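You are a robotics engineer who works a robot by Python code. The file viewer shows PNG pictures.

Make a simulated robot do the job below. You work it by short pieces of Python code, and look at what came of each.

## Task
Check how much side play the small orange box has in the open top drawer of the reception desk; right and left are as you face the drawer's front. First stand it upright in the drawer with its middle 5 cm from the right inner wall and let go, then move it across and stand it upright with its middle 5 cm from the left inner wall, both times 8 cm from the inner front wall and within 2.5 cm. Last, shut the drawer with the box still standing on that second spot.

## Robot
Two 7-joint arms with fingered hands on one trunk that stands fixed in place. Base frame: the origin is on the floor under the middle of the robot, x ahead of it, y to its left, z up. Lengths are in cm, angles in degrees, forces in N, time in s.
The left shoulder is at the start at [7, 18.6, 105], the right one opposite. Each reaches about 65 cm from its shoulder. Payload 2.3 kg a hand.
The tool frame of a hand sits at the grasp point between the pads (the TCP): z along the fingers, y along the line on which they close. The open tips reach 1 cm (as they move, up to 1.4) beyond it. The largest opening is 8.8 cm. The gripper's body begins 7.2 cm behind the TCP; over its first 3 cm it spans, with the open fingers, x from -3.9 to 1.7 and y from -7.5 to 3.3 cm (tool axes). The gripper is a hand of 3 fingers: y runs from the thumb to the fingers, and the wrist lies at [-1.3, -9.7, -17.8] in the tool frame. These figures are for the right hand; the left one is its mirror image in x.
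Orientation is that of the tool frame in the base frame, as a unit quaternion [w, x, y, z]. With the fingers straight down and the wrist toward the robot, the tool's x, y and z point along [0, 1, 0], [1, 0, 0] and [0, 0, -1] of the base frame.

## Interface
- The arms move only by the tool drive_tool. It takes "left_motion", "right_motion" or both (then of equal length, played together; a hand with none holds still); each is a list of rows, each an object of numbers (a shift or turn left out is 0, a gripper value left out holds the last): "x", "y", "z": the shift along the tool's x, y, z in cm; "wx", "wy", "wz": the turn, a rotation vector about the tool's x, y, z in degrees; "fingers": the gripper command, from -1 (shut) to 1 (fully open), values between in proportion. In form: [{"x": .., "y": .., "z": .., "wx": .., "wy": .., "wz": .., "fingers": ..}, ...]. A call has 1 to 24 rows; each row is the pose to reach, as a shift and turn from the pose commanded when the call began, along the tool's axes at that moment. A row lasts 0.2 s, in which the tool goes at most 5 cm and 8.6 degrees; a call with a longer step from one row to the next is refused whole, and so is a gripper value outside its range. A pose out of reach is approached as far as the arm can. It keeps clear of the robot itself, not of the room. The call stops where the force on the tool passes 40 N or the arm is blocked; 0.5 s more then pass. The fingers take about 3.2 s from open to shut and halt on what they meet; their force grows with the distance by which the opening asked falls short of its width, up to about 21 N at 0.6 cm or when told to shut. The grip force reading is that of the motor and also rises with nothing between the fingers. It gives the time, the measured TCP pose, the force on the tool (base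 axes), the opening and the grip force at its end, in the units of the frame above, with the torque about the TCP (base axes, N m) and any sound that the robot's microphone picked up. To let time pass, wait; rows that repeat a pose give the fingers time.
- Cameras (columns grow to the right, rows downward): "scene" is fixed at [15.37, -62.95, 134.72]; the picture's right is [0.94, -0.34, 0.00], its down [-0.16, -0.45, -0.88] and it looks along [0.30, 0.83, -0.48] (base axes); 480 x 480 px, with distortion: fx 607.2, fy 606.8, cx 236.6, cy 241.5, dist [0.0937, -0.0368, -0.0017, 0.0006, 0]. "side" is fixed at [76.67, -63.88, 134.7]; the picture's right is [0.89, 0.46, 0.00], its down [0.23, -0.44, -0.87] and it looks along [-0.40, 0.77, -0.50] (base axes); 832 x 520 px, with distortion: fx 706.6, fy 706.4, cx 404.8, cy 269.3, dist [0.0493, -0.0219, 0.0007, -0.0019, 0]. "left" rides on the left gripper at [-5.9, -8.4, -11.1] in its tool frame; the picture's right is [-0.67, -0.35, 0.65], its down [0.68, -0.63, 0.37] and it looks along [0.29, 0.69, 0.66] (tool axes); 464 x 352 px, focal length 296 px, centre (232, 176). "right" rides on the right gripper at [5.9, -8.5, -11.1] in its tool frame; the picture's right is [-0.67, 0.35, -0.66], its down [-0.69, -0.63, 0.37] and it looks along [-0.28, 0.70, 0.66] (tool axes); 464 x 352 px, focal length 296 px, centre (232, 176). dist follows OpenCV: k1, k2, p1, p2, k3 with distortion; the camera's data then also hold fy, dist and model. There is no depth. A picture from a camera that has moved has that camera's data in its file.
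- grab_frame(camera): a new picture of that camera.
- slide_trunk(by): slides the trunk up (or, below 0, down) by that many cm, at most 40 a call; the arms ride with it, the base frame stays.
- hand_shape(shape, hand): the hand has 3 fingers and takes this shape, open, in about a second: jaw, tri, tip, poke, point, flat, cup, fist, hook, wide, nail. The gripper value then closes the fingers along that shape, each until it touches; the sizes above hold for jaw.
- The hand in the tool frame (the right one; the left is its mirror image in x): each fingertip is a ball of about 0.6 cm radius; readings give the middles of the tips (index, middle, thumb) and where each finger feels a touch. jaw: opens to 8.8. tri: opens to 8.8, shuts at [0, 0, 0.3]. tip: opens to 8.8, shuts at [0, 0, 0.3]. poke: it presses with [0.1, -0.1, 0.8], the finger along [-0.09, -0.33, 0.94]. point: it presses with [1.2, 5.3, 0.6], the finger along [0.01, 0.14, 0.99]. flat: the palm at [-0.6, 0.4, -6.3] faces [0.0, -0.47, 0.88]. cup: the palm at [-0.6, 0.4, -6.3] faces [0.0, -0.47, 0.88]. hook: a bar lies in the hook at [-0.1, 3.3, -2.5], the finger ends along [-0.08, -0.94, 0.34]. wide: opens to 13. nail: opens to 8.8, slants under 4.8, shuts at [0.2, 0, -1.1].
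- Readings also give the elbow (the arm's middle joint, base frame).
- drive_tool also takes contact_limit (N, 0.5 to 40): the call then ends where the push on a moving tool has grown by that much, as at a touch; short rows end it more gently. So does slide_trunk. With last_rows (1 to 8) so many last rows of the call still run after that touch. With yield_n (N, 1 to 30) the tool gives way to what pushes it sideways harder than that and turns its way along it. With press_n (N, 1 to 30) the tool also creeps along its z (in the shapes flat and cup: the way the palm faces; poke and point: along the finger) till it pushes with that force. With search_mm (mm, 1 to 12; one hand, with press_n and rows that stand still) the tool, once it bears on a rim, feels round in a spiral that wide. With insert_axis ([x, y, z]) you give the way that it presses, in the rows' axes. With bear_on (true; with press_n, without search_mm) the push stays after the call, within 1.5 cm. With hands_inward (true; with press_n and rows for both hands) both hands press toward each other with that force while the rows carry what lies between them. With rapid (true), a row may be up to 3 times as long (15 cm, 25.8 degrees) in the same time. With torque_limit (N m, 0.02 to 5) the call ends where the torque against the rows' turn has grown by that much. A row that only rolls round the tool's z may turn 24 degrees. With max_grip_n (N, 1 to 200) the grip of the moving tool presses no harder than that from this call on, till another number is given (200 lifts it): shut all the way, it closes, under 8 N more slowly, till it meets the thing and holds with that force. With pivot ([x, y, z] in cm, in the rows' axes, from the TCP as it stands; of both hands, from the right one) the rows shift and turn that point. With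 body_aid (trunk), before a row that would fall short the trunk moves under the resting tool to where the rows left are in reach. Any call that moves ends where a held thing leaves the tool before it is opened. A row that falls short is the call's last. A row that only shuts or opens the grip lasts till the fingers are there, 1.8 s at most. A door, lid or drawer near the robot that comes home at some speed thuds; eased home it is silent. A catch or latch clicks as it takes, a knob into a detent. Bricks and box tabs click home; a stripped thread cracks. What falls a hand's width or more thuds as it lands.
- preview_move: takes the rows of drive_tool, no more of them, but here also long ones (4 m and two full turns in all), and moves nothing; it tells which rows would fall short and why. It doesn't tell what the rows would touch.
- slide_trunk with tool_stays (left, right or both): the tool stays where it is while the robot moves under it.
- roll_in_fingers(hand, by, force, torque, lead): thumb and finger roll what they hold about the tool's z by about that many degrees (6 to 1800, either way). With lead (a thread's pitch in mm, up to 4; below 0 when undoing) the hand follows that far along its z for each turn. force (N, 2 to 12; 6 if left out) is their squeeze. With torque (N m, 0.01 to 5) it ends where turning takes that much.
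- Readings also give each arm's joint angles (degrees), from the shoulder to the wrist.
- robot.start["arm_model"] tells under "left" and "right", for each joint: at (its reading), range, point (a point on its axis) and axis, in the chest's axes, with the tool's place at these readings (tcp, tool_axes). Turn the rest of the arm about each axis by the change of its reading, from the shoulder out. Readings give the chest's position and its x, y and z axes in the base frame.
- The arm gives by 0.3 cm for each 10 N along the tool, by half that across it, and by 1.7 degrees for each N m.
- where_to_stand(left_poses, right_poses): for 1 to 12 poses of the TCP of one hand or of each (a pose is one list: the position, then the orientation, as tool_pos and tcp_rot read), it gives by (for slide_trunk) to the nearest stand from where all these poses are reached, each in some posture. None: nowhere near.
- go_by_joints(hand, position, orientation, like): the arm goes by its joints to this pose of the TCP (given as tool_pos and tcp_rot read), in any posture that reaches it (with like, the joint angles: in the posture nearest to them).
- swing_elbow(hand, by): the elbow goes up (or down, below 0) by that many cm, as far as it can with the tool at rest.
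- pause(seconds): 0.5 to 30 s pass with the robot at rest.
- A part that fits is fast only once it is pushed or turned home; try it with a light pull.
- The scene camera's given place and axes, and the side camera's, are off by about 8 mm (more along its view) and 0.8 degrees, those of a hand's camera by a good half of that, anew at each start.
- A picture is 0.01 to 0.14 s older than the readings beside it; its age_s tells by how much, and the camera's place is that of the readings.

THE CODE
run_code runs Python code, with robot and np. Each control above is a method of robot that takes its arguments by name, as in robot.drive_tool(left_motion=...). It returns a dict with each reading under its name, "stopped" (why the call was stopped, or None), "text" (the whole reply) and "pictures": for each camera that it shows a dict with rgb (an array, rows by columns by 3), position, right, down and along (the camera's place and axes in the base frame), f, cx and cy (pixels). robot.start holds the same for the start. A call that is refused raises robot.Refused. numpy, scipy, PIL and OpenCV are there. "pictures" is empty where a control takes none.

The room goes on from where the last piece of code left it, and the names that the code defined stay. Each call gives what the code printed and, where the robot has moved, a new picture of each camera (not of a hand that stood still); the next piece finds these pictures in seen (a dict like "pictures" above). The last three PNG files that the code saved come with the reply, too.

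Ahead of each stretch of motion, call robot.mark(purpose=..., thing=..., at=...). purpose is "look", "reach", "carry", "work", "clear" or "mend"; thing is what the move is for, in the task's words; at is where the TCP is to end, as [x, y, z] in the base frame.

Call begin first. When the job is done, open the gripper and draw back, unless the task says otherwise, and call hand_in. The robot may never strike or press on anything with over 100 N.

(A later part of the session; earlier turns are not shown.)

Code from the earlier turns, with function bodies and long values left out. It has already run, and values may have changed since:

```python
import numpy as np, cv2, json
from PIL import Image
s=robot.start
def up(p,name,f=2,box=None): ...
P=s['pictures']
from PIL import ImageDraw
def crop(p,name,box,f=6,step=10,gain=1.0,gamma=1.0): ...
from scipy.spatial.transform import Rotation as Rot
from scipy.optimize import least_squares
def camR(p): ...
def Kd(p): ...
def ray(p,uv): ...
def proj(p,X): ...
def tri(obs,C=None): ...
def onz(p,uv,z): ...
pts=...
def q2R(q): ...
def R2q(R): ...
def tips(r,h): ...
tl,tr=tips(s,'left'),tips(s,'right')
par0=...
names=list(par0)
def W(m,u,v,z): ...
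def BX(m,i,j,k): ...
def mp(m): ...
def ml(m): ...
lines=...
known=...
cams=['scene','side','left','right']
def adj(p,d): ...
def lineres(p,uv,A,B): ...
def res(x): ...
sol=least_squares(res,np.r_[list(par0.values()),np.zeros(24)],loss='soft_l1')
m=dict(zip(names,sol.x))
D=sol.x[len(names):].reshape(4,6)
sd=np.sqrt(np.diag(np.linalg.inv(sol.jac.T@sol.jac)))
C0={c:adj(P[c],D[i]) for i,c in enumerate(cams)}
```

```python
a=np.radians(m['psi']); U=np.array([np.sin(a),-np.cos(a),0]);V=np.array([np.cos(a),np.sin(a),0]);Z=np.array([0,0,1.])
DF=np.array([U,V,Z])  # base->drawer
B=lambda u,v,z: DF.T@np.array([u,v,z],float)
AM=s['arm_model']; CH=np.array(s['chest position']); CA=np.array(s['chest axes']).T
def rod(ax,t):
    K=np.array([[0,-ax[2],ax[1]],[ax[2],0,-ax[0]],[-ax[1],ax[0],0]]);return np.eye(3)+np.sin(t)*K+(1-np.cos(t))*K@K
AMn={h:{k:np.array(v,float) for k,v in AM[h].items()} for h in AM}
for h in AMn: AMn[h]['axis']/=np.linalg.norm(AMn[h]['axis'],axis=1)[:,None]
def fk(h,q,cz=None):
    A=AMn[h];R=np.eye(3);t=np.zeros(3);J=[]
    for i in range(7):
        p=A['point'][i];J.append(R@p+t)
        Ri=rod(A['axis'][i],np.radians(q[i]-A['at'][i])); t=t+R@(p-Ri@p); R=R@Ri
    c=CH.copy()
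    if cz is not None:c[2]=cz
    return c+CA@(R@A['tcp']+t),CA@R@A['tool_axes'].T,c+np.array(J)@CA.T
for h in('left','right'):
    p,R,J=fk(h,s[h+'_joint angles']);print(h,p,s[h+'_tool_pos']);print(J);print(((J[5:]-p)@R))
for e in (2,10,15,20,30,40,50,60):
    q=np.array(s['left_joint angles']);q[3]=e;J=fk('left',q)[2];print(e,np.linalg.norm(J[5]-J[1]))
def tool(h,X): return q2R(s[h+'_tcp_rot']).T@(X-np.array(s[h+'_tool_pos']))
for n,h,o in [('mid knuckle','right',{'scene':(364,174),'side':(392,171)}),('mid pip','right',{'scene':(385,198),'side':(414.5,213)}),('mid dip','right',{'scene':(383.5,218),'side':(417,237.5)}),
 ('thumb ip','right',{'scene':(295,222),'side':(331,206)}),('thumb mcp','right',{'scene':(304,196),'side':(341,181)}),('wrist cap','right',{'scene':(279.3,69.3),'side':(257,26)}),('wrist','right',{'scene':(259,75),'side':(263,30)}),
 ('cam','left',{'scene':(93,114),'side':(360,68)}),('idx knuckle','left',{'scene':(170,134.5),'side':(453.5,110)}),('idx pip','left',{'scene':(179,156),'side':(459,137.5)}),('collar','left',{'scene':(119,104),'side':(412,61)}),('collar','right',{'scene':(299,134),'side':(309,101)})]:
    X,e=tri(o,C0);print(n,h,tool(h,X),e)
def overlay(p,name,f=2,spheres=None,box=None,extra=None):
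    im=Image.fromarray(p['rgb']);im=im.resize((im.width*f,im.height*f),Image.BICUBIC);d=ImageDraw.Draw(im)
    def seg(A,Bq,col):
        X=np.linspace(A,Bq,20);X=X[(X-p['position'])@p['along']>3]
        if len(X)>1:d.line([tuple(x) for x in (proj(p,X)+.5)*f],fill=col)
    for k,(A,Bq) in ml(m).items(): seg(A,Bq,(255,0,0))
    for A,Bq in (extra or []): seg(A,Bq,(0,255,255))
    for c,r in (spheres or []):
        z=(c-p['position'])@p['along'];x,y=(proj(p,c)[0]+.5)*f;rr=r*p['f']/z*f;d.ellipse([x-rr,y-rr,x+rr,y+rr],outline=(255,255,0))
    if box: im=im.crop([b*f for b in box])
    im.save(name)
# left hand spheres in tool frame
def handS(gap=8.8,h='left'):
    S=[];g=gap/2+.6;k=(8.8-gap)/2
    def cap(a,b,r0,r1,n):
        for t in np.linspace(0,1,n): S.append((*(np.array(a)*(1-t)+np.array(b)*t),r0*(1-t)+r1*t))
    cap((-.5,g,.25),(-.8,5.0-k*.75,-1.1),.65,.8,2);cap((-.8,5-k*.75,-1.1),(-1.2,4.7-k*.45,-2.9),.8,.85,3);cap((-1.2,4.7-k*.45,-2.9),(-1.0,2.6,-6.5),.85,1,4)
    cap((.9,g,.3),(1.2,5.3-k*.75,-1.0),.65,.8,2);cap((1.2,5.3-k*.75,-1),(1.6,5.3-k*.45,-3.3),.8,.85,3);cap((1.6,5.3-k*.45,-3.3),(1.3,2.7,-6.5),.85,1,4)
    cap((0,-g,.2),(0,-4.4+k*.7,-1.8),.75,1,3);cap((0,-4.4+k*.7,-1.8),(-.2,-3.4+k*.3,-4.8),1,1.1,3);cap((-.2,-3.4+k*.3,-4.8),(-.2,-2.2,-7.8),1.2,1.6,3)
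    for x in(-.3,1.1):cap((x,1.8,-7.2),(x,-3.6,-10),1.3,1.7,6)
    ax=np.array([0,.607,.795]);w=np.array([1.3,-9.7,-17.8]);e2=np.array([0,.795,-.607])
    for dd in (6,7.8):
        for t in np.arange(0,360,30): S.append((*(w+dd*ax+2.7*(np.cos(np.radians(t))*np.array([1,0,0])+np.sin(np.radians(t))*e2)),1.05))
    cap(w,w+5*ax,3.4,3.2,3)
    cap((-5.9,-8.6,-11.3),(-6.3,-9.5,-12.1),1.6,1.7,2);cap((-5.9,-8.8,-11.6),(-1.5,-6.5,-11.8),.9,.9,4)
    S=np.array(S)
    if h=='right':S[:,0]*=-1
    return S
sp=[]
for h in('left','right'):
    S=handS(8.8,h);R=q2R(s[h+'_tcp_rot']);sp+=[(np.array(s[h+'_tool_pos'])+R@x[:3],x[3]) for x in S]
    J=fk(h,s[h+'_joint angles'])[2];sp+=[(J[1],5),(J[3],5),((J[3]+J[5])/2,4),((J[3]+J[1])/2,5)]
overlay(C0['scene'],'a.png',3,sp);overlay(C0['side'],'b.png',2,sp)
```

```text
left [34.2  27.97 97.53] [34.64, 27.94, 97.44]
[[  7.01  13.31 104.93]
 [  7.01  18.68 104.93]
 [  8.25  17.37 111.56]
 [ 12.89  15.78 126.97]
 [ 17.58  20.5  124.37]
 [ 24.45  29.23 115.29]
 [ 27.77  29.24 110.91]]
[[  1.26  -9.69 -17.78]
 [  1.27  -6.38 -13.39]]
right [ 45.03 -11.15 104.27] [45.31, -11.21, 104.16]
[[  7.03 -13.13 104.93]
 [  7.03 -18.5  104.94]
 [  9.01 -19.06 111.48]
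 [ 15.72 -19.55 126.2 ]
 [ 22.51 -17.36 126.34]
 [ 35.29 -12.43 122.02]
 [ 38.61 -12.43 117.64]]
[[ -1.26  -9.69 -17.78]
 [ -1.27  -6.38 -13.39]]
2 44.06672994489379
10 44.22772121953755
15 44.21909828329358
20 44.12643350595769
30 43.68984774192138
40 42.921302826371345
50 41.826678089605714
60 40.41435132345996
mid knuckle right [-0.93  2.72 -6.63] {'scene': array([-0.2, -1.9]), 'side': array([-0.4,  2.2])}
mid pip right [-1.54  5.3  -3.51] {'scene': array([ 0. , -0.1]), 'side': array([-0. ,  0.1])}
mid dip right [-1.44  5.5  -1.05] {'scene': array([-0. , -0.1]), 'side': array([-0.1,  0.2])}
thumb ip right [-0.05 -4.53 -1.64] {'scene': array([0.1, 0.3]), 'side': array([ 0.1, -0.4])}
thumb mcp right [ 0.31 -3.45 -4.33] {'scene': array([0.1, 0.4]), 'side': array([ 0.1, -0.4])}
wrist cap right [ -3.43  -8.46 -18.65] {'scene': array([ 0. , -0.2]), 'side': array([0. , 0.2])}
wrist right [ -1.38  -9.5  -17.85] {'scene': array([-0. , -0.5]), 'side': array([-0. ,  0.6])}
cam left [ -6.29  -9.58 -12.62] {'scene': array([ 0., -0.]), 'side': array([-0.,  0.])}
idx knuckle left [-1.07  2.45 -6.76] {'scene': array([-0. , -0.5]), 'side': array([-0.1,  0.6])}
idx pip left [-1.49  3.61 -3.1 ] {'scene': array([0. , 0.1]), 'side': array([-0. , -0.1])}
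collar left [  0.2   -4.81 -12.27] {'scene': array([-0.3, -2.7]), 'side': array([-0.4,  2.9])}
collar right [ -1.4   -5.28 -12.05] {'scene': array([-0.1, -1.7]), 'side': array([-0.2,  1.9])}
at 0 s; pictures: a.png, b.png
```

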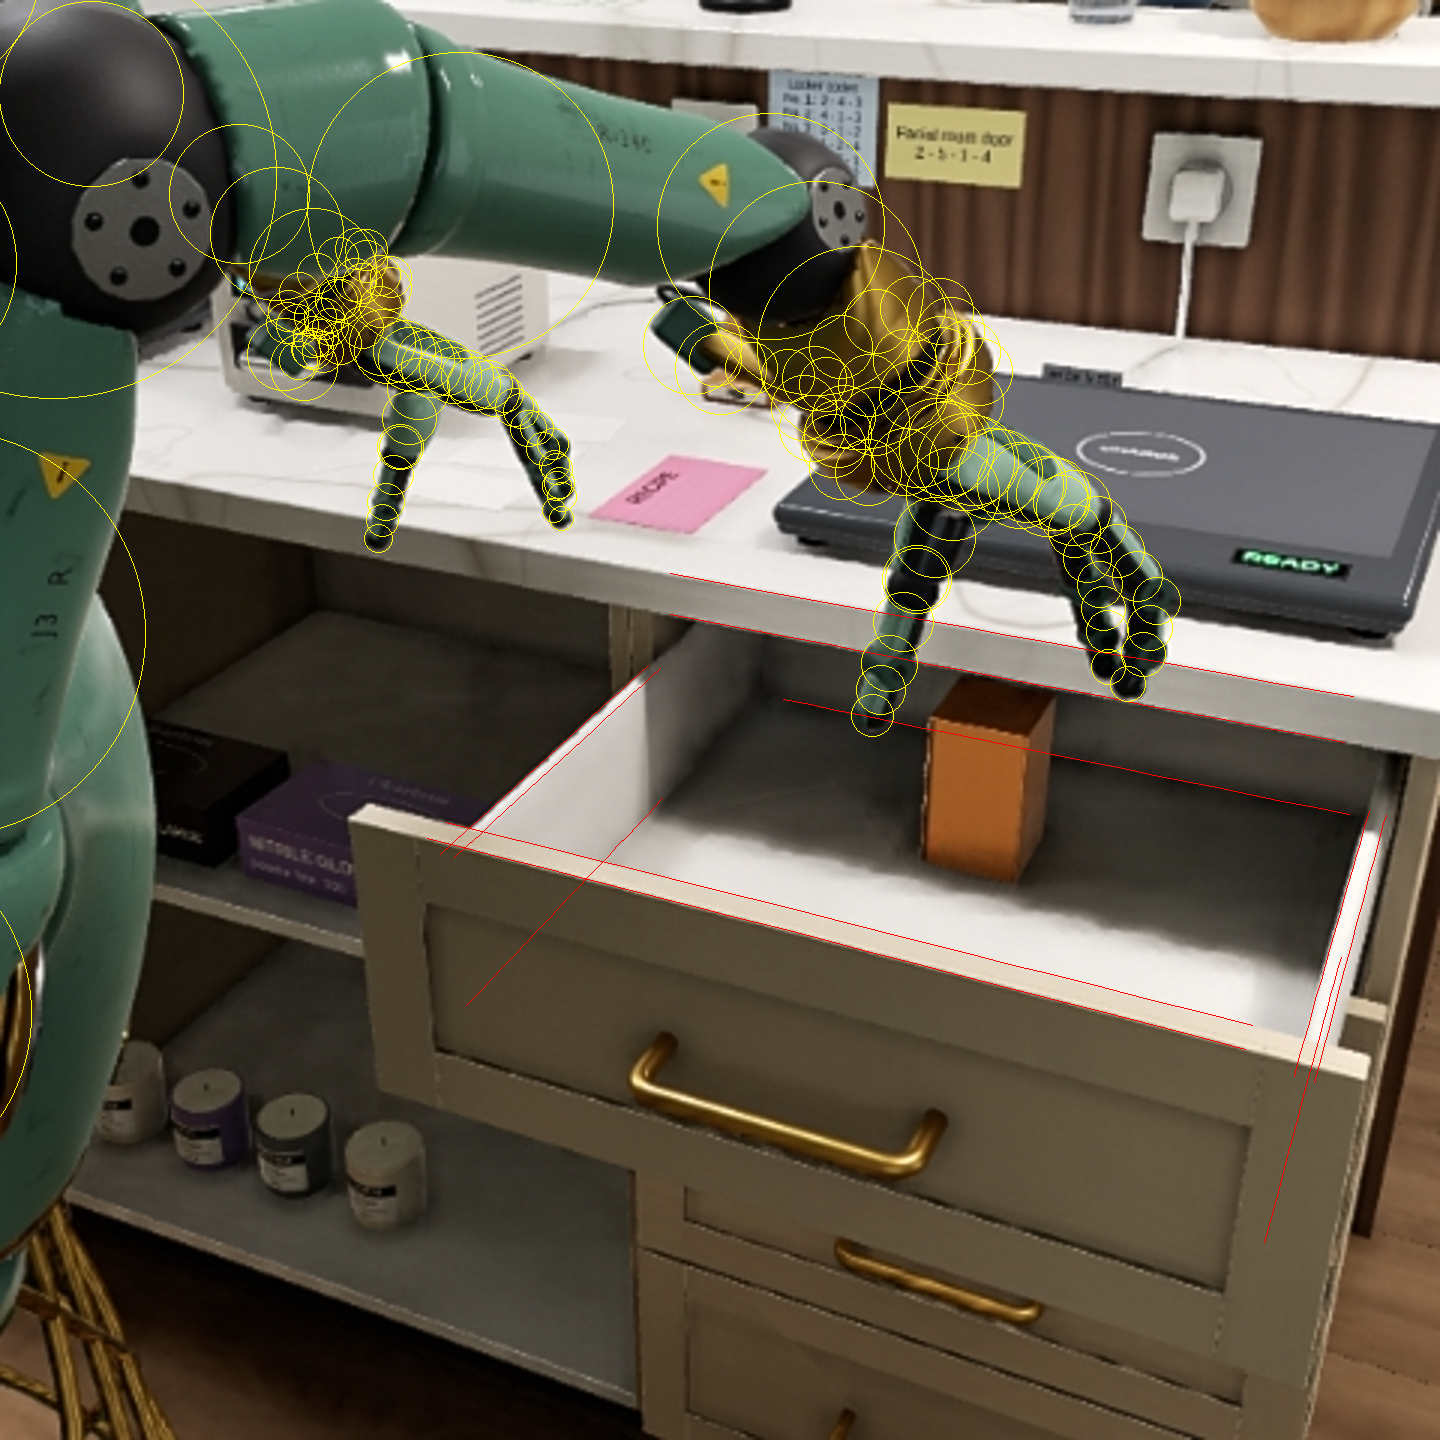

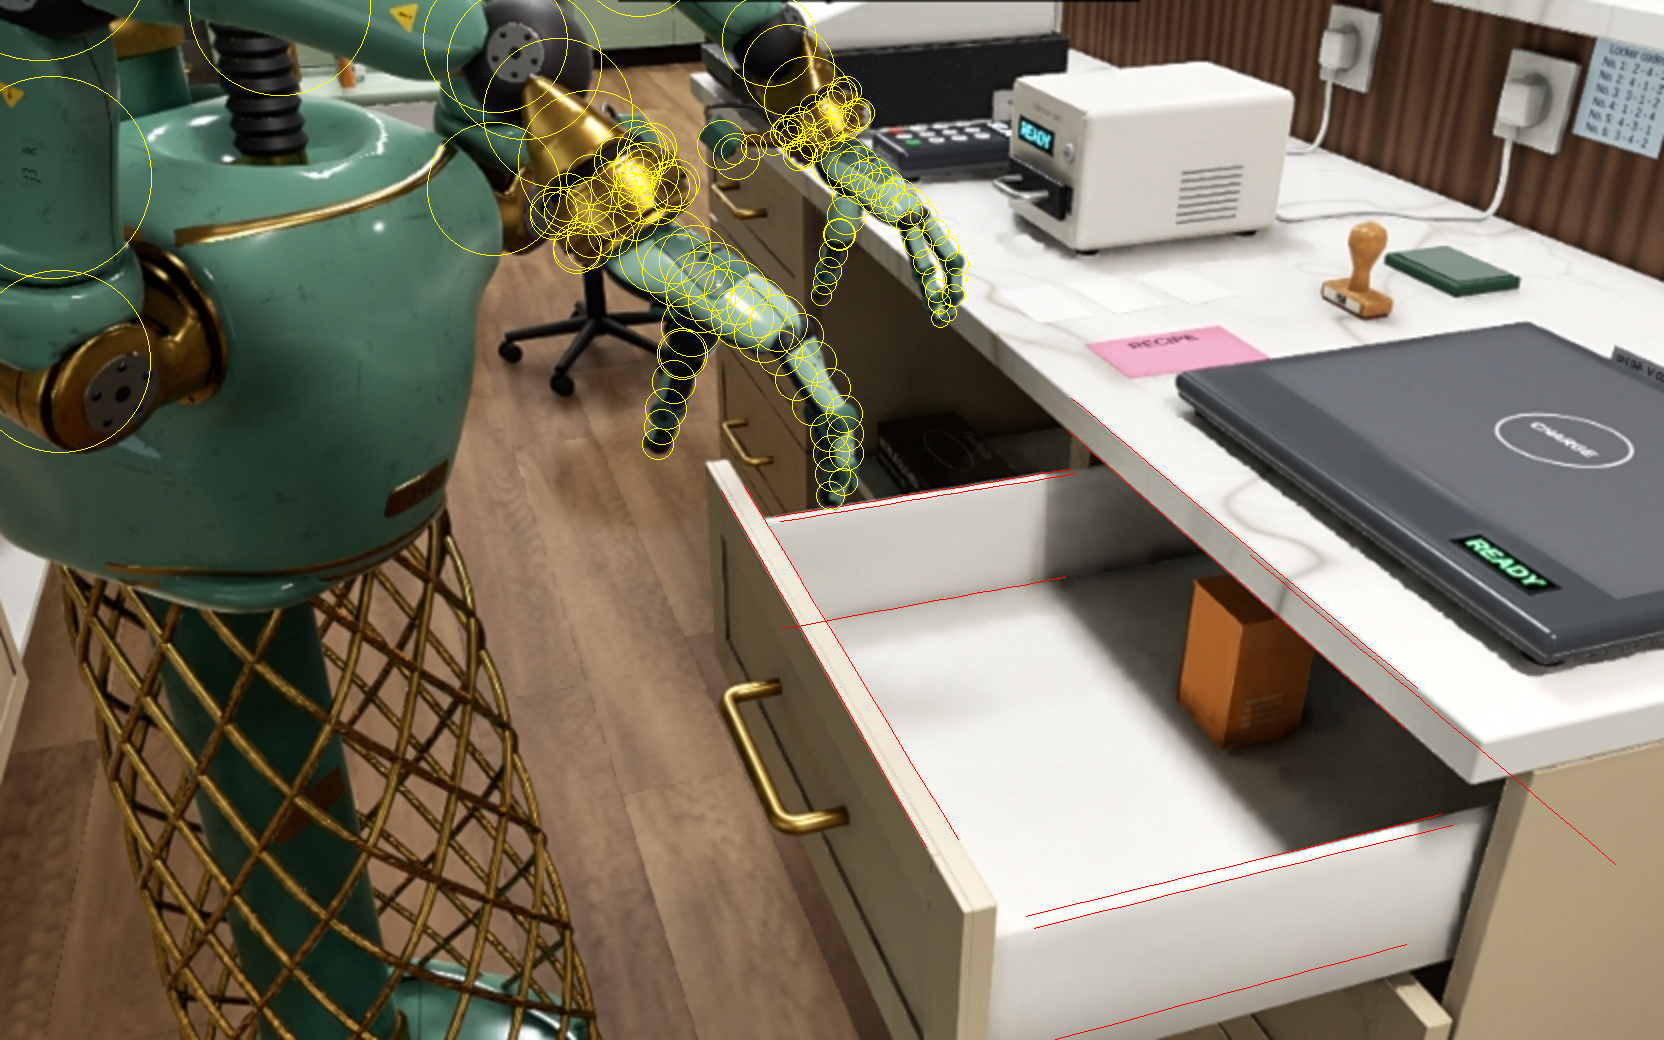

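```python
for n,o in {'padFL':{'scene':(258,170),'side':(588,189)},'padFR':{'scene':(470,206),'side':(776,320)}}.items():
    X,e=tri(o,C0);print(n,DF@X,e)
def obst(sh=0.):
    return {'front':((m['u0'],m['v0']+sh,m['zb']),(m['u1'],m['v1']+sh,m['zt'])),'fin':((m['uL'],m['v1']+sh,m['zb']),(m['uR'],m['v1']+1+sh,m['zw'])),
    'Lw':((m['uL']-1,m['v1']+sh,70),(m['uL'],77+sh,m['zw'])),'Rw':((m['uR'],m['v1']+sh,70),(m['uR']+1,77+sh,m['zw'])),
    'floor':((m['uL'],m['v1']+sh,70),(m['uR'],77+sh,m['zf'])),'top':((-150,m['vc'],m['zc0']),(m['uc'],130,m['zc1'])),'rail':((5,61.7,85.3),(55,130,m['zc0'])),
    'pad':((17,62,90),(54,90,93.5)),'handle':((22.3,25.3+sh,77.2),(37.7,30+sh,78.6)),'cab':((5,60,0),(55,130,68.7)),'cabL':((3,61.7,0),(7,130,88))}
def sdb(X,lo,hi):
    lo=np.array(lo);hi=np.array(hi);q=np.abs(X-(lo+hi)/2)-(hi-lo)/2
    return np.linalg.norm(np.maximum(q,0),axis=1)+np.minimum(q.max(1),0)
def clear(X,r,sh=0.,skip=()):
    best=(99,)
    for k,(lo,hi) in obst(sh).items():
        if k in skip: continue
        d=sdb(X,lo,hi)-r;i=d.argmin()
        if d[i]<best[0]:best=(round(float(d[i]),2),k,int(i))
    return best
def ori(head,th,side,roll=0):
    # drawer frame; side=+1: fingers to the right of heading, -1: to the left
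    a,t=np.radians([head,th]);hd=np.array([np.cos(a),np.sin(a),0]);z=hd*np.cos(t)-Z*np.sin(t);y=side*np.array([np.sin(a),-np.cos(a),0])
    return np.array([np.cross(y,z),y,z]).T@rod([1,0,0],np.radians(-roll))
def gp(c,head,back,z): a=np.radians(head);return np.array([c[0]-back*np.cos(a),c[1]-back*np.sin(a),z])
SH={h:DF@fk(h,s[h+'_joint angles'])[2][1] for h in('left','right')}
def ev(h,p,R,gap,sh=0):
    S=handS(gap,h);w=p+R@np.array([1.27 if h=='left' else -1.27,-9.69,-17.78])
    return clear(p+S[:,:3]@R.T,S[:,3],sh),round(float(np.linalg.norm((w-SH[h])[:2])),1),round(float(w[2]),1)
b0=(m['bu'],m['bv']);T1=(m['uR']-5.4,m['v1']+8.4);T2=(m['uL']+5,m['v1']+8.4)
print(len(handS()),SH)
for th in(30,35,40):
  for z in(79.5,80.5):
    for back in(0.8,1.4):
        print(th,z,back,'pick',ev('left',gp(b0,90,back,z),ori(90,th,1),8.8),*[(hd,ev('left',gp(T1,hd,back,z),ori(hd,th,1),8)) for hd in(32,38,45,52)])
```

```text
padFL [14.33 64.24 92.43] {'scene': array([0.1, 0.2]), 'side': array([ 0. , -0.2])}
padFR [51.71 64.29 92.38] {'scene': array([-0.3, -1.9]), 'side': array([-0.9,  2.9])}
72 {'left': array([ -8.28,  18.15, 104.93]), 'right': array([ 18.06,  -8.08, 104.94])}
30 79.5 0.8 pick ((2.2, 'top', 34), 40.5, 89.5) (32, ((0.52, 'fin', 8), 42.5, 89.5)) (38, ((0.09, 'fin', 8), 41.6, 89.5)) (45, ((-0.34, 'fin', 8), 40.9, 89.5)) (52, ((-0.66, 'fin', 8), 40.6, 89.5))
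30 79.5 1.4 pick ((2.57, 'top', 33), 40.0, 89.5) (32, ((0.21, 'fin', 8), 41.9, 89.5)) (38, ((-0.28, 'fin', 8), 41.0, 89.5)) (45, ((-0.76, 'fin', 8), 40.3, 89.5)) (52, ((-1.13, 'fin', 8), 40.1, 89.5))
30 80.5 0.8 pick ((1.41, 'top', 33), 40.5, 90.5) (32, ((0.56, 'fin', 7), 42.5, 90.5)) (38, ((0.25, 'fin', 7), 41.6, 90.5)) (45, ((-0.04, 'fin', 8), 40.9, 90.5)) (52, ((-0.22, 'fin', 8), 40.6, 90.5))
30 80.5 1.4 pick ((1.79, 'top', 17), 40.0, 90.5) (32, ((0.25, 'fin', 7), 41.9, 90.5)) (38, ((-0.12, 'fin', 7), 41.0, 90.5)) (45, ((-0.45, 'fin', 7), 40.3, 90.5)) (52, ((-0.68, 'fin', 7), 40.1, 90.5))
35 79.5 0.8 pick ((1.5, 'top', 35), 41.1, 90.7) (32, ((0.65, 'fin', 7), 43.4, 90.7)) (38, ((0.25, 'fin', 8), 42.5, 90.7)) (45, ((-0.14, 'fin', 8), 41.8, 90.7)) (52, ((-0.43, 'fin', 8), 41.4, 90.7))
35 79.5 1.4 pick ((1.91, 'top', 34), 40.7, 90.7) (32, ((0.34, 'fin', 7), 42.8, 90.7)) (38, ((-0.11, 'fin', 8), 41.9, 90.7)) (45, ((-0.54, 'fin', 8), 41.2, 90.7)) (52, ((-0.77, 'fin', 8), 40.9, 90.7))
35 80.5 0.8 pick ((0.78, 'top', 33), 41.1, 91.7) (32, ((0.66, 'fin', 6), 43.4, 91.7)) (38, ((0.44, 'fin', 7), 42.5, 91.7)) (45, ((0.2, 'fin', 7), 41.8, 91.7)) (52, ((0.05, 'fin', 7), 41.4, 91.7))
35 80.5 1.4 pick ((1.18, 'top', 33), 40.7, 91.7) (32, ((0.34, 'fin', 6), 42.8, 91.7)) (38, ((0.1, 'fin', 7), 41.9, 91.7)) (45, ((-0.17, 'fin', 7), 41.2, 91.7)) (52, ((-0.33, 'fin', 7), 40.9, 91.7))
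40 79.5 0.8 pick ((0.77, 'top', 35), 41.9, 91.9) (32, ((0.71, 'fin', 4), 44.4, 91.9)) (38, ((0.48, 'fin', 7), 43.5, 91.9)) (45, ((0.24, 'fin', 7), 42.8, 91.9)) (52, ((0.04, 'fin', 8), 42.3, 91.9))
40 79.5 1.4 pick ((1.22, 'top', 34), 41.4, 91.9) (32, ((0.39, 'fin', 4), 43.8, 91.9)) (38, ((0.11, 'fin', 7), 42.9, 91.9)) (45, ((-0.19, 'fin', 7), 42.2, 91.9)) (52, ((-0.39, 'fin', 7), 41.8, 91.9))
40 80.5 0.8 pick ((0.11, 'top', 34), 41.9, 92.9) (32, ((0.71, 'fin', 4), 44.4, 92.9)) (38, ((0.57, 'fin', 6), 43.5, 92.9)) (45, ((0.46, 'fin', 6), 42.8, 92.9)) (52, ((0.42, 'fin', 7), 42.3, 92.9))
40 80.5 1.4 pick ((0.55, 'top', 33), 41.4, 92.9) (32, ((0.39, 'fin', 4), 43.8, 92.9)) (38, ((0.2, 'fin', 6), 42.9, 92.9)) (45, ((0.03, 'fin', 6), 42.2, 92.9)) (52, ((-0.04, 'fin', 6), 41.8, 92.9))
at 0 s; pictures: none, as the robot has not moved
```

```python
import itertools,functools
handS=functools.lru_cache(None)(handS)
T1=(m['uR']-5.4,m['v1']+9.0);T2=(m['uL']+5.3,m['v1']+9.0)
out={}
for h,side in itertools.product(('left','right'),(1,-1)):
  L=[]
  for th,z,back,roll in itertools.product((40,45,50,55,60,65,70),(80.9,),(0,.6,1.2),(0,8)):
    b1=[]
    for a1 in(28,33,38,45,52):
      for k in(-90,0,90):
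        hd=a1+k;c,d,wz=ev(h,gp(T1,hd,back,z),ori(hd,th,side,roll),7.8)
        if d<43.4:b1.append((c[0],hd,c[1:],d,wz))
    if not b1: continue
    b2=[]
    for hd in range(-30,211,15):
        c,d,wz=ev(h,gp(T2,hd,back,z),ori(hd,th,side,roll),7.2)
        if d<43.4:b2.append((c[0],hd,c[1:],d))
    b1.sort(reverse=True);b2.sort(reverse=True)
    L.append((min(b1[0][0],b2[0][0]),(th,z,back,roll),b1[0],b2[:3]))
  L.sort(reverse=True);print(h,side)
  for l in [l for l in L if l[1][3]==0][:4]+[l for l in L if l[1][3]!=0][:3]:print('  ',l)
```

```text
left 1
   (1.24, (40, 80.9, 0.6, 0), (1.27, 45, ('fin', 6), 43.2, 93.3), [(1.24, 195, ('fin', 67), 40.8), (0.46, 15, ('Lw', 24), 29.2), (0.06, 0, ('Lw', 6), 33.4)])
   (1.05, (45, 80.9, 1.2, 0), (1.05, 52, ('fin', 6), 43.2, 94.4), [(2.85, 210, ('Lw', 9), 43.0), (1.8, 195, ('front', 67), 40.3), (0.29, 15, ('Lw', 22), 29.5)])
   (0.86, (40, 80.9, 1.2, 0), (0.86, 45, ('fin', 6), 42.7, 93.3), [(1.37, 195, ('fin', 67), 41.4), (0.0, 15, ('Lw', 22), 28.9), (-0.25, 30, ('Lw', 22), 24.5)])
   (0.71, (40, 80.9, 0, 0), (0.71, 52, ('Rw', 9), 43.3, 93.3), [(1.85, 210, ('Lw', 9), 43.0), (1.12, 195, ('fin', 67), 40.2), (0.63, 15, ('Lw', 24), 29.5)])
   (1.37, (40, 80.9, 0.6, 8), (1.37, 52, ('Rw', 9), 42.8, 92.3), [(2.76, 210, ('Lw', 9), 42.5), (0.2, 15, ('Lw', 24), 31.9), (0.02, 0, ('Lw', 6), 36.0)])
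   (1.14, (45, 80.9, 1.2, 8), (1.14, 52, ('fin', 4), 43.2, 93.3), [(3.21, 210, ('Lw', 9), 42.1), (0.26, 15, ('Lw', 22), 32.1), (0.01, 0, ('Lw', 4), 36.1)])
   (1.02, (40, 80.9, 1.2, 8), (1.02, 45, ('fin', 4), 43.1, 92.3), [(3.28, 210, ('Lw', 9), 43.1), (0.04, 15, ('Lw', 22), 31.6), (-0.18, 0, ('Lw', 4), 35.8)])
left -1
   (1.45, (50, 80.9, 0, 8), (1.88, -38, ('Rw', 0), 43.2, 92.5), [(1.45, -15, ('front', 48), 15.9), (1.02, -30, ('Lw', 22), 18.8), (0.93, 120, ('Lw', 0), 42.3)])
   (1.23, (50, 80.9, 0.6, 8), (2.35, -38, ('Rw', 0), 43.0, 92.5), [(1.23, 120, ('Lw', 0), 42.4), (1.19, -15, ('Lw', 22), 15.7), (0.57, -30, ('Lw', 22), 18.9)])
   (1.18, (45, 80.9, 0, 8), (1.92, -38, ('Rw', 0), 42.8, 91.5), [(1.18, -15, ('Lw', 16), 15.7), (0.96, 120, ('Lw', 0), 42.4), (0.8, -30, ('Lw', 22), 19.0)])
right 1
   (-0.91, (60, 80.9, 0, 0), (-0.91, 118, ('Rw', 12), 43.1, 95.7), [(3.02, 195, ('Lw', 0), 42.8), (1.73, 180, ('front', 61), 39.5), (0.75, 165, ('front', 61), 37.0)])
   (-0.91, (55, 80.9, 0, 0), (-0.91, 123, ('Rw', 12), 43.1, 94.7), [(3.03, 195, ('Lw', 0), 43.3), (1.37, 180, ('front', 61), 39.7), (0.06, 165, ('front', 61), 36.8)])
   (-0.95, (60, 80.9, 0.6, 0), (-0.95, 123, ('Rw', 12), 43.3, 95.7), [(3.32, 195, ('fin', 18), 43.0), (1.73, 180, ('front', 61), 39.6), (0.72, 165, ('front', 61), 36.9)])
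   (-0.96, (50, 80.9, 0, 0), (-0.96, 123, ('Rw', 12), 42.7, 93.7), [(0.75, 180, ('front', 49), 39.9), (-0.48, 75, ('front', 51), 43.0), (-0.66, 165, ('front', 61), 36.6)])
   (0.05, (70, 80.9, 0, 8), (0.05, 135, ('Rw', 10), 43.2, 95.7), [(2.25, 210, ('Lw', 0), 42.4), (1.85, 195, ('front', 60), 39.3), (1.04, 180, ('front', 61), 36.9)])
   (-0.05, (65, 80.9, 0, 8), (-0.05, 135, ('Rw', 12), 43.0, 95.1), [(2.28, 210, ('Lw', 0), 43.2), (1.7, 195, ('front', 60), 39.8), (0.57, 180, ('front', 61), 37.0)])
   (-0.3, (60, 80.9, 0, 8), (-0.3, 135, ('Rw', 12), 42.8, 94.3), [(1.58, 195, ('front', 60), 40.3), (0.25, 90, ('Lw', 20), 43.0), (0.12, 180, ('front', 61), 37.1)])
right -1
   (0.87, (55, 80.9, 0.6, 0), (0.87, 28, ('front', 66), 43.2, 96.2), [(1.11, 0, ('Lw', 6), 41.7), (-0.33, 15, ('front', 66), 38.7), (-0.34, 30, ('Lw', 4), 36.5)])
   (0.74, (50, 80.9, 0.6, 0), (0.78, 33, ('front', 58), 42.4, 95.3), [(0.74, 0, ('Lw', 6), 42.2), (-0.02, 15, ('front', 69), 38.8), (-0.15, 90, ('Lw', 10), 38.1)])
   (0.66, (55, 80.9, 1.2, 0), (1.37, 33, ('front', 32), 43.0, 96.2), [(0.66, 0, ('Lw', 4), 41.9), (-0.16, 90, ('Lw', 10), 38.8), (-0.24, 15, ('Lw', 4), 38.8)])
   (0.61, (50, 80.9, 0, 0), (0.61, 33, ('front', 70), 42.9, 95.3), [(1.22, 0, ('Lw', 6), 42.0), (-0.11, 30, ('Lw', 4), 36.3), (-0.43, 75, ('Lw', 4), 36.3)])
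   (0.64, (55, 80.9, 0.6, 8), (0.64, 28, ('front', 59), 42.9, 94.9), [(1.23, -15, ('Lw', 22), 42.7), (0.64, 0, ('front', 70), 39.2), (0.31, 15, ('front', 69), 36.3)])
   (0.57, (55, 80.9, 1.2, 8), (0.57, 28, ('front', 32), 42.4, 94.9), [(0.72, -15, ('Lw', 22), 43.1), (0.57, 0, ('Lw', 4), 39.4), (0.06, 15, ('Lw', 4), 36.3)])
   (0.06, (50, 80.9, 0.6, 8), (0.06, 28, ('front', 58), 41.8, 94.2), [(0.41, 0, ('front', 59), 39.6), (-0.22, 75, ('Lw', 3), 36.3), (-0.24, 30, ('Lw', 4), 34.2)])
at 0 s; pictures: none, as the robot has not moved
```

```python
def pose(p,R): return [float(x) for x in DF.T@p]+R2q(DF.T@R)
T1=(m['uR']-5.5,m['v1']+8.6);T2=(m['uL']+5.5,m['v1']+8.4)
for th,z,back in[(33,80.5,1.0),(35,80.3,1.1),(35,80.5,1.2)]:
    print('g1',th,z,back,ev('left',gp(b0,90,back,z),ori(90,th,1),8.8),ev('left',gp(b0,90,back,z+.5),ori(90,th,1),6.1)[0],*[(hd,ev('left',gp(T1,hd,back,z),ori(hd,th,1),7.6)) for hd in(42,45,48)])
for th,z,back in[(40,81.2,.4),(42,81.2,.6),(42,81.2,.9),(45,81.2,1.0)]:
    print('g2',th,z,back,*[(hd,ev('left',gp(T1,hd,back,z),ori(hd,th,1),7.6)) for hd in(42,45,48)])
    print('    ',*[(hd,ev('left',gp(T2,hd,back,z),ori(hd,th,1),7.6)) for hd in(0,5,10)])
K={'pick':pose(gp(b0,90,1.1,80.3),ori(90,34,1)),'t1':pose(gp(T1,46,1.1,80.3),ori(46,34,1)),'t1b':pose(gp(T1,46,.8,81.2),ori(46,42,1)),'t2':pose(gp(T2,6,.8,81.2),ori(6,42,1))}
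for k,v in K.items(): print(k,robot.where_to_stand(left_poses=[v])['text'])
print(robot.where_to_stand(left_poses=list(K.values())))
```

```text
g1 33 80.5 1.0 ((1.16, 'top', 33), 40.7, 91.2) (0.81, 'top', 33) (42, ((0.27, 'fin', 7), 41.5, 91.2)) (45, ((0.16, 'fin', 7), 41.2, 91.2)) (48, ((0.07, 'fin', 7), 41.0, 91.2))
g1 35 80.3 1.1 ((1.12, 'top', 33), 40.9, 91.5) (0.76, 'top', 33) (42, ((0.25, 'fin', 7), 41.8, 91.5)) (45, ((0.14, 'fin', 7), 41.5, 91.5)) (48, ((0.04, 'fin', 7), 41.3, 91.5))
g1 35 80.5 1.2 ((1.04, 'top', 33), 40.8, 91.7) (0.7, 'top', 17) (42, ((0.25, 'fin', 7), 41.7, 91.7)) (45, ((0.14, 'fin', 7), 41.4, 91.7)) (48, ((0.05, 'fin', 7), 41.2, 91.7))
g2 40 81.2 0.4 (42, ((1.16, 'fin', 6), 43.4, 93.6)) (45, ((1.14, 'fin', 6), 43.1, 93.6)) (48, ((1.13, 'fin', 6), 42.9, 93.6))
     (0, ((0.56, 'Lw', 6), 32.9, 93.6)) (5, ((0.78, 'Lw', 7), 31.6, 93.6)) (10, ((0.9, 'Lw', 24), 30.2, 93.6))
g2 42 81.2 0.6 (42, ((1.08, 'fin', 4), 43.7, 94.0)) (45, ((1.1, 'fin', 4), 43.4, 94.0)) (48, ((1.09, 'fin', 6), 43.1, 94.0))
     (0, ((0.53, 'Lw', 6), 33.0, 94.0)) (5, ((0.81, 'Lw', 6), 31.6, 94.0)) (10, ((0.99, 'Lw', 24), 30.3, 94.0))
g2 42 81.2 0.9 (42, ((0.88, 'fin', 4), 43.4, 94.0)) (45, ((0.89, 'fin', 4), 43.1, 94.0)) (48, ((0.9, 'fin', 6), 42.8, 94.0))
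     (0, ((0.31, 'Lw', 6), 32.9, 94.0)) (5, ((0.57, 'Lw', 6), 31.5, 94.0)) (10, ((0.85, 'Lw', 22), 30.1, 94.0))
g2 45 81.2 1.0 (42, ((0.86, 'fin', 4), 44.0, 94.7)) (45, ((0.87, 'fin', 4), 43.7, 94.7)) (48, ((0.9, 'fin', 4), 43.4, 94.7))
     (0, ((0.47, 'Lw', 6), 33.0, 94.7)) (5, ((0.7, 'Lw', 6), 31.7, 94.7)) (10, ((0.94, 'Lw', 22), 30.4, 94.7))
pick by: -10.0
t1 by: -10.0
t1b by: None
t2 by: 0.0
{'stopped': None, 'text': 'by: None', 'by': None, 'pictures': {}}
at 0 s; pictures: scene, side
```

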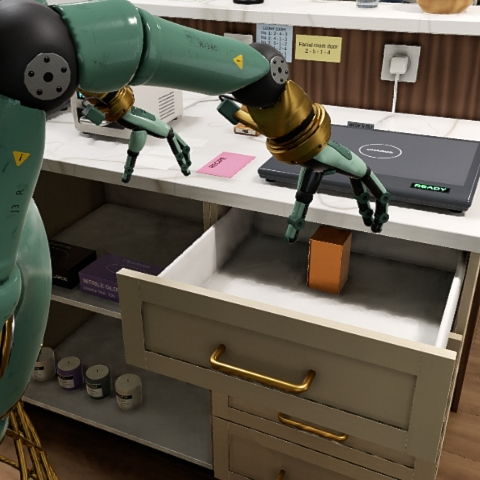

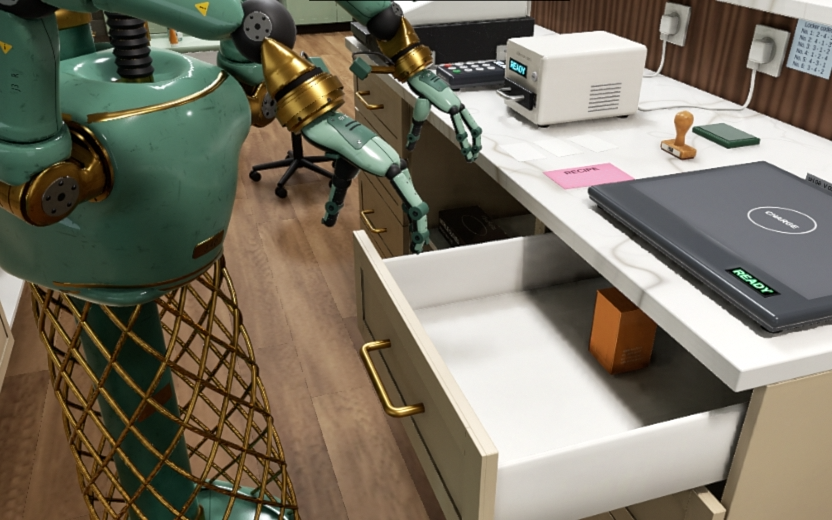

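```python
from scipy.spatial.transform import Slerp
def cur(r,h='left'): return DF@np.array(r[h+'_tool_pos']),DF@q2R(r[h+'_tcp_rot'])
def row(c,p,R,f=None):
    d=c[1].T@(p-c[0]);w=np.degrees(Rot.from_matrix(c[1].T@R).as_rotvec())
    o=dict(zip(('x','y','z','wx','wy','wz'),[round(float(x),3) for x in (*d,*w)]))
    if f is not None:o['fingers']=float(f)
    return o
c0=cur(s);up10=np.array([0,0,9.5])
pre=[(gp(b0,90,7,82)+up10,ori(90,34,1)),(gp(b0,90,1.1,80.3)+up10,ori(90,34,1)),(gp(b0,90,9,81)+up10,ori(90,34,1)),(gp(T1,46,1.1,80.3)+up10,ori(46,34,1))]
for th in (34,37,40,42,45,48):
    p,R=gp(T1,46,.8,81.2),ori(46,th,1)
    r=robot.preview_move(left_motion=[row(c0,*x) for x in pre+[(p+up10,R)]])
    print(th,ev('left',p,R,7.6),robot.where_to_stand(left_poses=[pose(p,R)])['text'],'|',r['text'])
print(r.keys())
```

```text
34 ((0.62, 'fin', 6), 41.5, 92.2) by: -10.0 | left hand would fall short: row 1 (row 1: the arm would meet the robot's body; short by 15.1 cm and 38.0 degrees; another posture of the arm reaches the last pose; with body_aid the robot looks for a place from which the rows are in reach)
left fingertips at the last pose, as now bent (base frame): [[60.2, -9.2, 90.2], [61.1, -9.3, 91.3], [60.2, 0.7, 90.7]]
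37 ((0.73, 'fin', 6), 42.1, 92.9) by: None | left hand would fall short: row 1 (row 1: the arm would meet the robot's body; short by 15.1 cm and 38.0 degrees; another posture of the arm reaches the last pose; with body_aid the robot looks for a place from which the rows are in reach)
left fingertips at the last pose, as now bent (base frame): [[60.2, -9.2, 90.2], [61.1, -9.3, 91.3], [60.2, 0.7, 90.7]]
40 ((0.87, 'fin', 6), 42.7, 93.6) by: None | left hand would fall short: row 1 (row 1: the arm would meet the robot's body; short by 15.1 cm and 38.0 degrees; another posture of the arm reaches the last pose; with body_aid the robot looks for a place from which the rows are in reach)
left fingertips at the last pose, as now bent (base frame): [[60.2, -9.2, 90.2], [61.1, -9.3, 91.2], [60.2, 0.7, 90.7]]
42 ((0.97, 'fin', 4), 43.1, 94.0) by: None | left hand would fall short: row 1 (row 1: the arm would meet the robot's body; short by 15.1 cm and 38.0 degrees; another posture of the arm reaches the last pose; with body_aid the robot looks for a place from which the rows are in reach)
left fingertips at the last pose, as now bent (base frame): [[60.1, -9.2, 90.2], [61.1, -9.3, 91.2], [60.2, 0.7, 90.7]]
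45 ((1.02, 'fin', 4), 43.7, 94.7) by: None | left hand would fall short: row 1 (row 1: the arm would meet the robot's body; short by 15.1 cm and 38.0 degrees; another posture of the arm reaches the last pose; with body_aid the robot looks for a place from which the rows are in reach)
left fingertips at the last pose, as now bent (base frame): [[60.1, -9.2, 90.2], [61.2, -9.3, 91.2], [60.2, 0.7, 90.7]]
48 ((1.09, 'fin', 4), 44.4, 95.3) by: None | left hand would fall short: row 1 (row 1: the arm would meet the robot's body; short by 15.1 cm and 38.0 degrees; another posture of the arm reaches the last pose; with body_aid the robot looks for a place from which the rows are in reach)
left fingertips at the last pose, as now bent (base frame): [[60.1, -9.2, 90.2], [61.2, -9.3, 91.1], [60.2, 0.7, 90.7]]
dict_keys(['stopped', 'text', 'left hand would fall short', 'left fingertips at the last pose, as now bent (base frame)', 'pictures'])
at 0 s; pictures: scene, side
```

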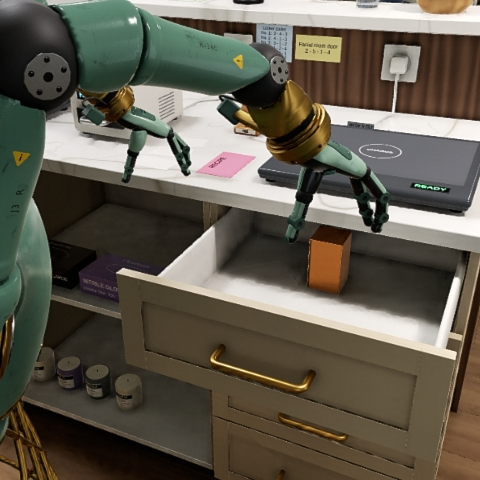

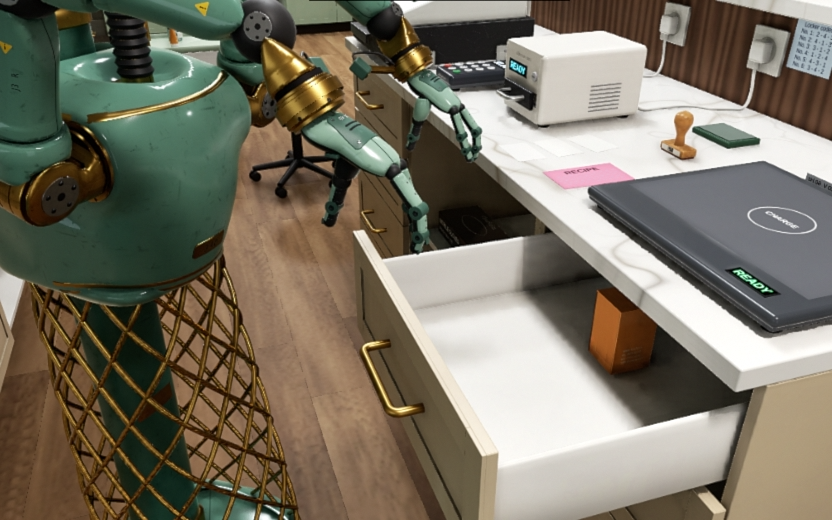

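```python
def swivel(J):
    a=J[5]-J[1];a/=np.linalg.norm(a);e=J[3]-J[1];e-=a*(e@a);upv=Z-a*(a@Z);upv/=np.linalg.norm(upv);l=np.cross(upv,a)
    return np.degrees(np.arctan2(e@l,e@upv))  # 0 up, +90 to the left
def ik(h,p,R,sw,cz,q0):
    pb,Rb=DF.T@p,DF.T@R
    def f(q):
        P_,R_,J=fk(h,q,cz);return np.r_[P_-pb,20*Rot.from_matrix(Rb.T@R_).as_rotvec(),((swivel(J)-sw+180)%360-180)*.05]
    so=least_squares(f,q0,max_nfev=60);return so.x,float(np.abs(so.fun).max())
def armclear(h,q,cz,sh=0):
    J=fk(h,q,cz)[2]@DF.T
    X=np.r_[np.linspace(J[1],J[3],8),np.linspace(J[3],J[5],10)];r=np.r_[np.full(8,5.),np.interp(np.linspace(0,1,10),[0,.3,.5,.8,1],[4.8,4.2,3.3,2.8,3.4])]
    return clear(X,r,sh)
KP={'pre':(gp(b0,90,7,82),ori(90,34,1)),'pick':(gp(b0,90,1.1,80.3),ori(90,34,1)),'t1':(gp(T1,46,1.1,80.3),ori(46,34,1)),'t1b':(gp(T1,46,.8,81.2),ori(46,42,1)),'t2':(gp(T2,8,.8,81.2),ori(8,42,1))}
print(swivel(fk('left',s['left_joint angles'])[2]))
for k,(p,R) in KP.items():
    q=np.array([120,0,0,50,-90,30,90.])
    for sw in(-20,0,30,60,90,120):
        q,e=ik('left',p,R,sw,95.5,q);print(k,sw,q.round(0),round(e,2),DF@fk('left',q,95.5)[2][3],armclear('left',q,95.5))
```

```text
-17.02213811447775
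pre -20 [123. -16. -13.  79.  -4.  18. -43.] 0.0 [  9.88  27.92 105.66] (8.39, 'front', 16)
pre 0 [124.  -4.   3.  79.  21.  20. -84.] 0.0 [  7.22  31.16 106.39] (8.43, 'front', 17)
pre 30 [ 119.   13.   27.   79.   37.   30. -126.] 0.0 [  3.2   35.79 104.76] (8.43, 'front', 17)
pre 60 [ 107.   27.   56.   79.   36.   42. -153.] 0.0 [  0.08  39.03 100.28] (8.42, 'front', 17)
pre 90 [  86.   33.   90.   79.   29.   53. -176.] 0.0 [-1.29 40.02 94.16] (6.79, 'front', 5)
pre 120 [  66.   28.  124.   79.   18.   61. -198.] 0.0 [-0.55 38.5  88.05] (3.26, 'front', 6)
pick -20 [110.  -8. -18.  56. -32.  11. -17.] 0.0 [  9.05  32.2  101.07] (7.0, 'top', 17)
pick 0 [111.   1.  -0.  56.   8.   9. -75.] 0.0 [  7.02  34.2  101.57] (7.0, 'top', 17)
pick 30 [ 108.   14.   27.   56.   44.   16. -139.] 0.0 [  3.93  36.99 100.46] (6.99, 'top', 17)
pick 60 [  99.   24.   57.   56.   45.   27. -167.] 0.0 [ 1.51 38.87 97.43] (6.99, 'top', 17)
pick 90 [  84.   28.   90.   56.   37.   36. -189.] 0.0 [ 0.41 39.33 93.29] (5.28, 'front', 6)
pick 120 [  70.   24.  123.   56.   25.   44. -208.] 0.0 [ 0.92 38.26 89.14] (2.51, 'front', 6)
t1 -20 [110. -27. -12.  53. -65.  29.   4.] 0.0 [ 12.9   25.54 100.51] (3.02, 'front', 17)
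t1 0 [111. -18.   7.  53. -76.  20.  -3.] 0.0 [ 11.79  27.94 100.98] (3.02, 'front', 17)
t1 30 [ 106.   -6.   33.   53. -103.    7.   -3.] 0.0 [10.   31.37 99.95] (3.02, 'front', 17)
t1 60 [ 97.   3.  60.  53. -83.  -8. -50.] 0.0 [ 8.51 33.78 97.13] (3.03, 'front', 17)
t1 90 [  85.    6.   88.   53. -106.  -22.  -53.] 0.0 [ 7.71 34.54 93.29] (1.96, 'front', 6)
t1 120 [  72.    4.  116.   53. -122.  -35.  -65.] 0.0 [ 7.81 33.44 89.45] (-1.75, 'front', 7)
t1b -20 [107. -24. -14.  38. -97.  32.  42.] 0.0 [12.64 26.86 99.38] (6.02, 'front', 17)
t1b 0 [ 107.  -17.    5.   38. -120.   26.   47.] 0.0 [11.88 28.38 99.68] (6.02, 'front', 17)
t1b 30 [ 104.   -9.   33.   38. -168.   20.   68.] 0.0 [10.74 30.58 99.01] (6.02, 'front', 17)
t1b 60 [  97.   -2.   61.   38. -222.   22.   95.] 0.0 [ 9.87 32.17 97.2 ] (5.24, 'front', 5)
t1b 90 [  88.   -0.   89.   38. -260.   31.  106.] 0.0 [ 9.49 32.72 94.72] (3.12, 'front', 7)
t1b 120 [  79.   -2.  118.   38. -287.   41.  105.] 0.0 [ 9.72 32.1  92.25] (0.6, 'front', 7)
t2 -20 [ 133.    7.  -35.  104. -113.   89.  -39.] 0.0 [  1.24  33.6  109.6 ] (7.43, 'top', 17)
t2 0 [ 141.   20.  -23.  104. -126.   74.  -30.] 0.0 [ -4.01  34.98 110.55] (7.43, 'top', 17)
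t2 30 [ 148.   42.   -7.  104. -152.   58.  -10.] 0.0 [-11.73  36.84 108.43] (7.43, 'top', 17)
t2 60 [ 146.   65.   15.  104. -186.   54.   19.] 0.0 [-17.42  38.01 102.63] (7.43, 'top', 17)
t2 90 [  80.   80.   98.  104. -218.   63.   45.] 0.0 [-19.57  38.17  94.7 ] (7.43, 'top', 17)
t2 120 [  27.   63.  169.  104. -241.   82.   62.] 0.0 [-17.6   37.29  86.77] (7.43, 'top', 17)
at 0 s; pictures: none, as the robot has not moved
```

```python
def interp(A,Bq,t):
    return A[0]*(1-t)+Bq[0]*t, A[1]@Rot.from_rotvec(t*Rot.from_matrix(A[1].T@Bq[1]).as_rotvec()).as_matrix()
def simik(h,q,poses,cz,n=8,show=True):
    q=np.array(q,float);P_,R_,J=fk(h,q,cz);c=(DF@P_,DF@R_)
    for g in poses:
        for t in np.linspace(0,1,n*4+1)[1:]:
            p,R=interp(c,g,t);pb,Rb=DF.T@p,DF.T@R
            def f(q):
                P_,R_,J=fk(h,q,cz);return np.r_[P_-pb,20*Rot.from_matrix(R_@Rb.T).as_rotvec()]
            for it in range(3):
                e=f(q);Jm=np.array([(f(q+np.eye(7)[i]*.01)-e)/.01 for i in range(7)]).T
                q=q-Jm.T@np.linalg.solve(Jm@Jm.T+1e-5*np.eye(6),e)
            if show and abs(t*n-round(t*n))<1e-6: J=fk(h,q,cz)[2];print(round(t,2),q.round(0),J[3],round(swivel(J)))
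        c=g
    return q
simik('left',s['left_joint angles'],pre,104.96,4)
for t in(.2,.3,.4,.5,.6,.8):
    print(t,robot.preview_move(left_motion=[row(c0,*interp(c0,pre[0],t))])['text'].split('\n')[0])
for mid in[(np.array([12,52,95.]),ori(115,55,1)),(np.array([10,54,97.]),ori(125,50,1)),(np.array([18,50,95.]),ori(90,45,1)),(np.array([15,48,94.]),ori(90,60,1)),(np.array([12,48,96.]),ori(100,40,1))]:
    print(mid[0],robot.preview_move(left_motion=[row(c0,*x) for x in [mid]+pre])['text'].split('\n')[0])
```

```text
0.25 [163. -10. -24. 125. -85.  22.  64.] [ 15.51  15.64 126.08] -16
0.5 [149. -22. -23. 115. -58.  26.  40.] [ 20.04  10.93 122.22] -31
0.75 [132. -32. -31. 100. -43.  28.  27.] [ 23.33   7.61 116.76] -44
1.0 [113. -34. -43.  79. -33.  25.  14.] [ 25.98   7.27 111.16] -52
0.25 [111. -30. -43.  75. -35.  24.  14.] [ 26.87   8.62 110.69] -51
0.5 [109. -26. -43.  69. -37.  23.  15.] [ 27.69  10.07 110.15] -49
0.75 [107. -22. -42.  63. -41.  21.  16.] [ 28.42  11.67 109.54] -47
1.0 [104. -17. -40.  56. -46.  18.  18.] [ 29.07  13.45 108.79] -43
0.25 [107. -23. -43.  65. -38.  22.  15.] [ 28.24  11.09 109.46] -48
0.5 [108. -29. -44.  73. -33.  24.  13.] [ 27.27   9.01 109.94] -51
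0.75 [110. -34. -45.  79. -30.  26.  13.] [ 26.17   7.14 110.28] -53
1.0 [112. -39. -44.  85. -27.  27.  13.] [ 24.96   5.44 110.53] -55
0.25 [113. -42. -43.  83. -30.  33.  11.] [ 24.41   4.67 110.38] -55
0.5 [112. -42. -41.  78. -34.  37.  11.] [ 24.35   4.47 110.07] -53
0.75 [110. -41. -40.  69. -40.  39.  11.] [ 24.84   4.87 109.43] -51
1.0 [104. -37. -40.  53. -51.  40.  16.] [ 26.     6.06 107.95] -48
0.2 every row is in reach
0.3 every row is in reach
0.4 every row is in reach
0.5 left hand would fall short: row 1 (row 1: the arm would meet the robot's body; short by 0.7 cm and 2.0 degrees; another posture of the arm reaches the last pose; with body_aid the robot looks for a place from which the rows are in reach)
0.6 left hand would fall short: row 1 (row 1: the arm would meet the robot's body; short by 4.2 cm and 10.0 degrees; another posture of the arm reaches the last pose; with body_aid the robot looks for a place from which the rows are in reach)
0.8 left hand would fall short: row 1 (row 1: the arm would meet the robot's body; short by 9.4 cm and 24.0 degrees; another posture of the arm reaches the last pose; with body_aid the robot looks for a place from which the rows are in reach)
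[12. 52. 95.] left hand would fall short: row 1 (row 1: the arm would meet the robot's body; short by 0.6 cm and 2.0 degrees; another posture of the arm reaches the last pose; with body_aid the robot looks for a place from which the rows are in reach)
[10. 54. 97.] left hand would fall short: row 1 (row 1: the arm would meet the robot's body; short by 1.8 cm and 7.0 degrees; another posture of the arm reaches the last pose; with body_aid the robot looks for a place from which the rows are in reach)
[18. 50. 95.] left hand would fall short: row 1 (row 1: the arm would meet the robot's body; short by 2.8 cm and 12.0 degrees; another posture of the arm reaches the last pose; with body_aid the robot looks for a place from which the rows are in reach)
[15. 48. 94.] left hand would fall short: row 2 (row 2: the arm would meet the robot's body; short by 4.1 cm and 7.0 degrees; another posture of the arm reaches the last pose; with body_aid the robot looks for a place from which the rows are in reach)
[12. 48. 96.] left hand would fall short: row 1 (row 1: the arm would meet the robot's body; short by 3.6 cm and 27.0 degrees; another posture of the arm reaches the last pose; with body_aid the robot looks for a place from which the rows are in reach)
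at 0 s; pictures: scene, side
```

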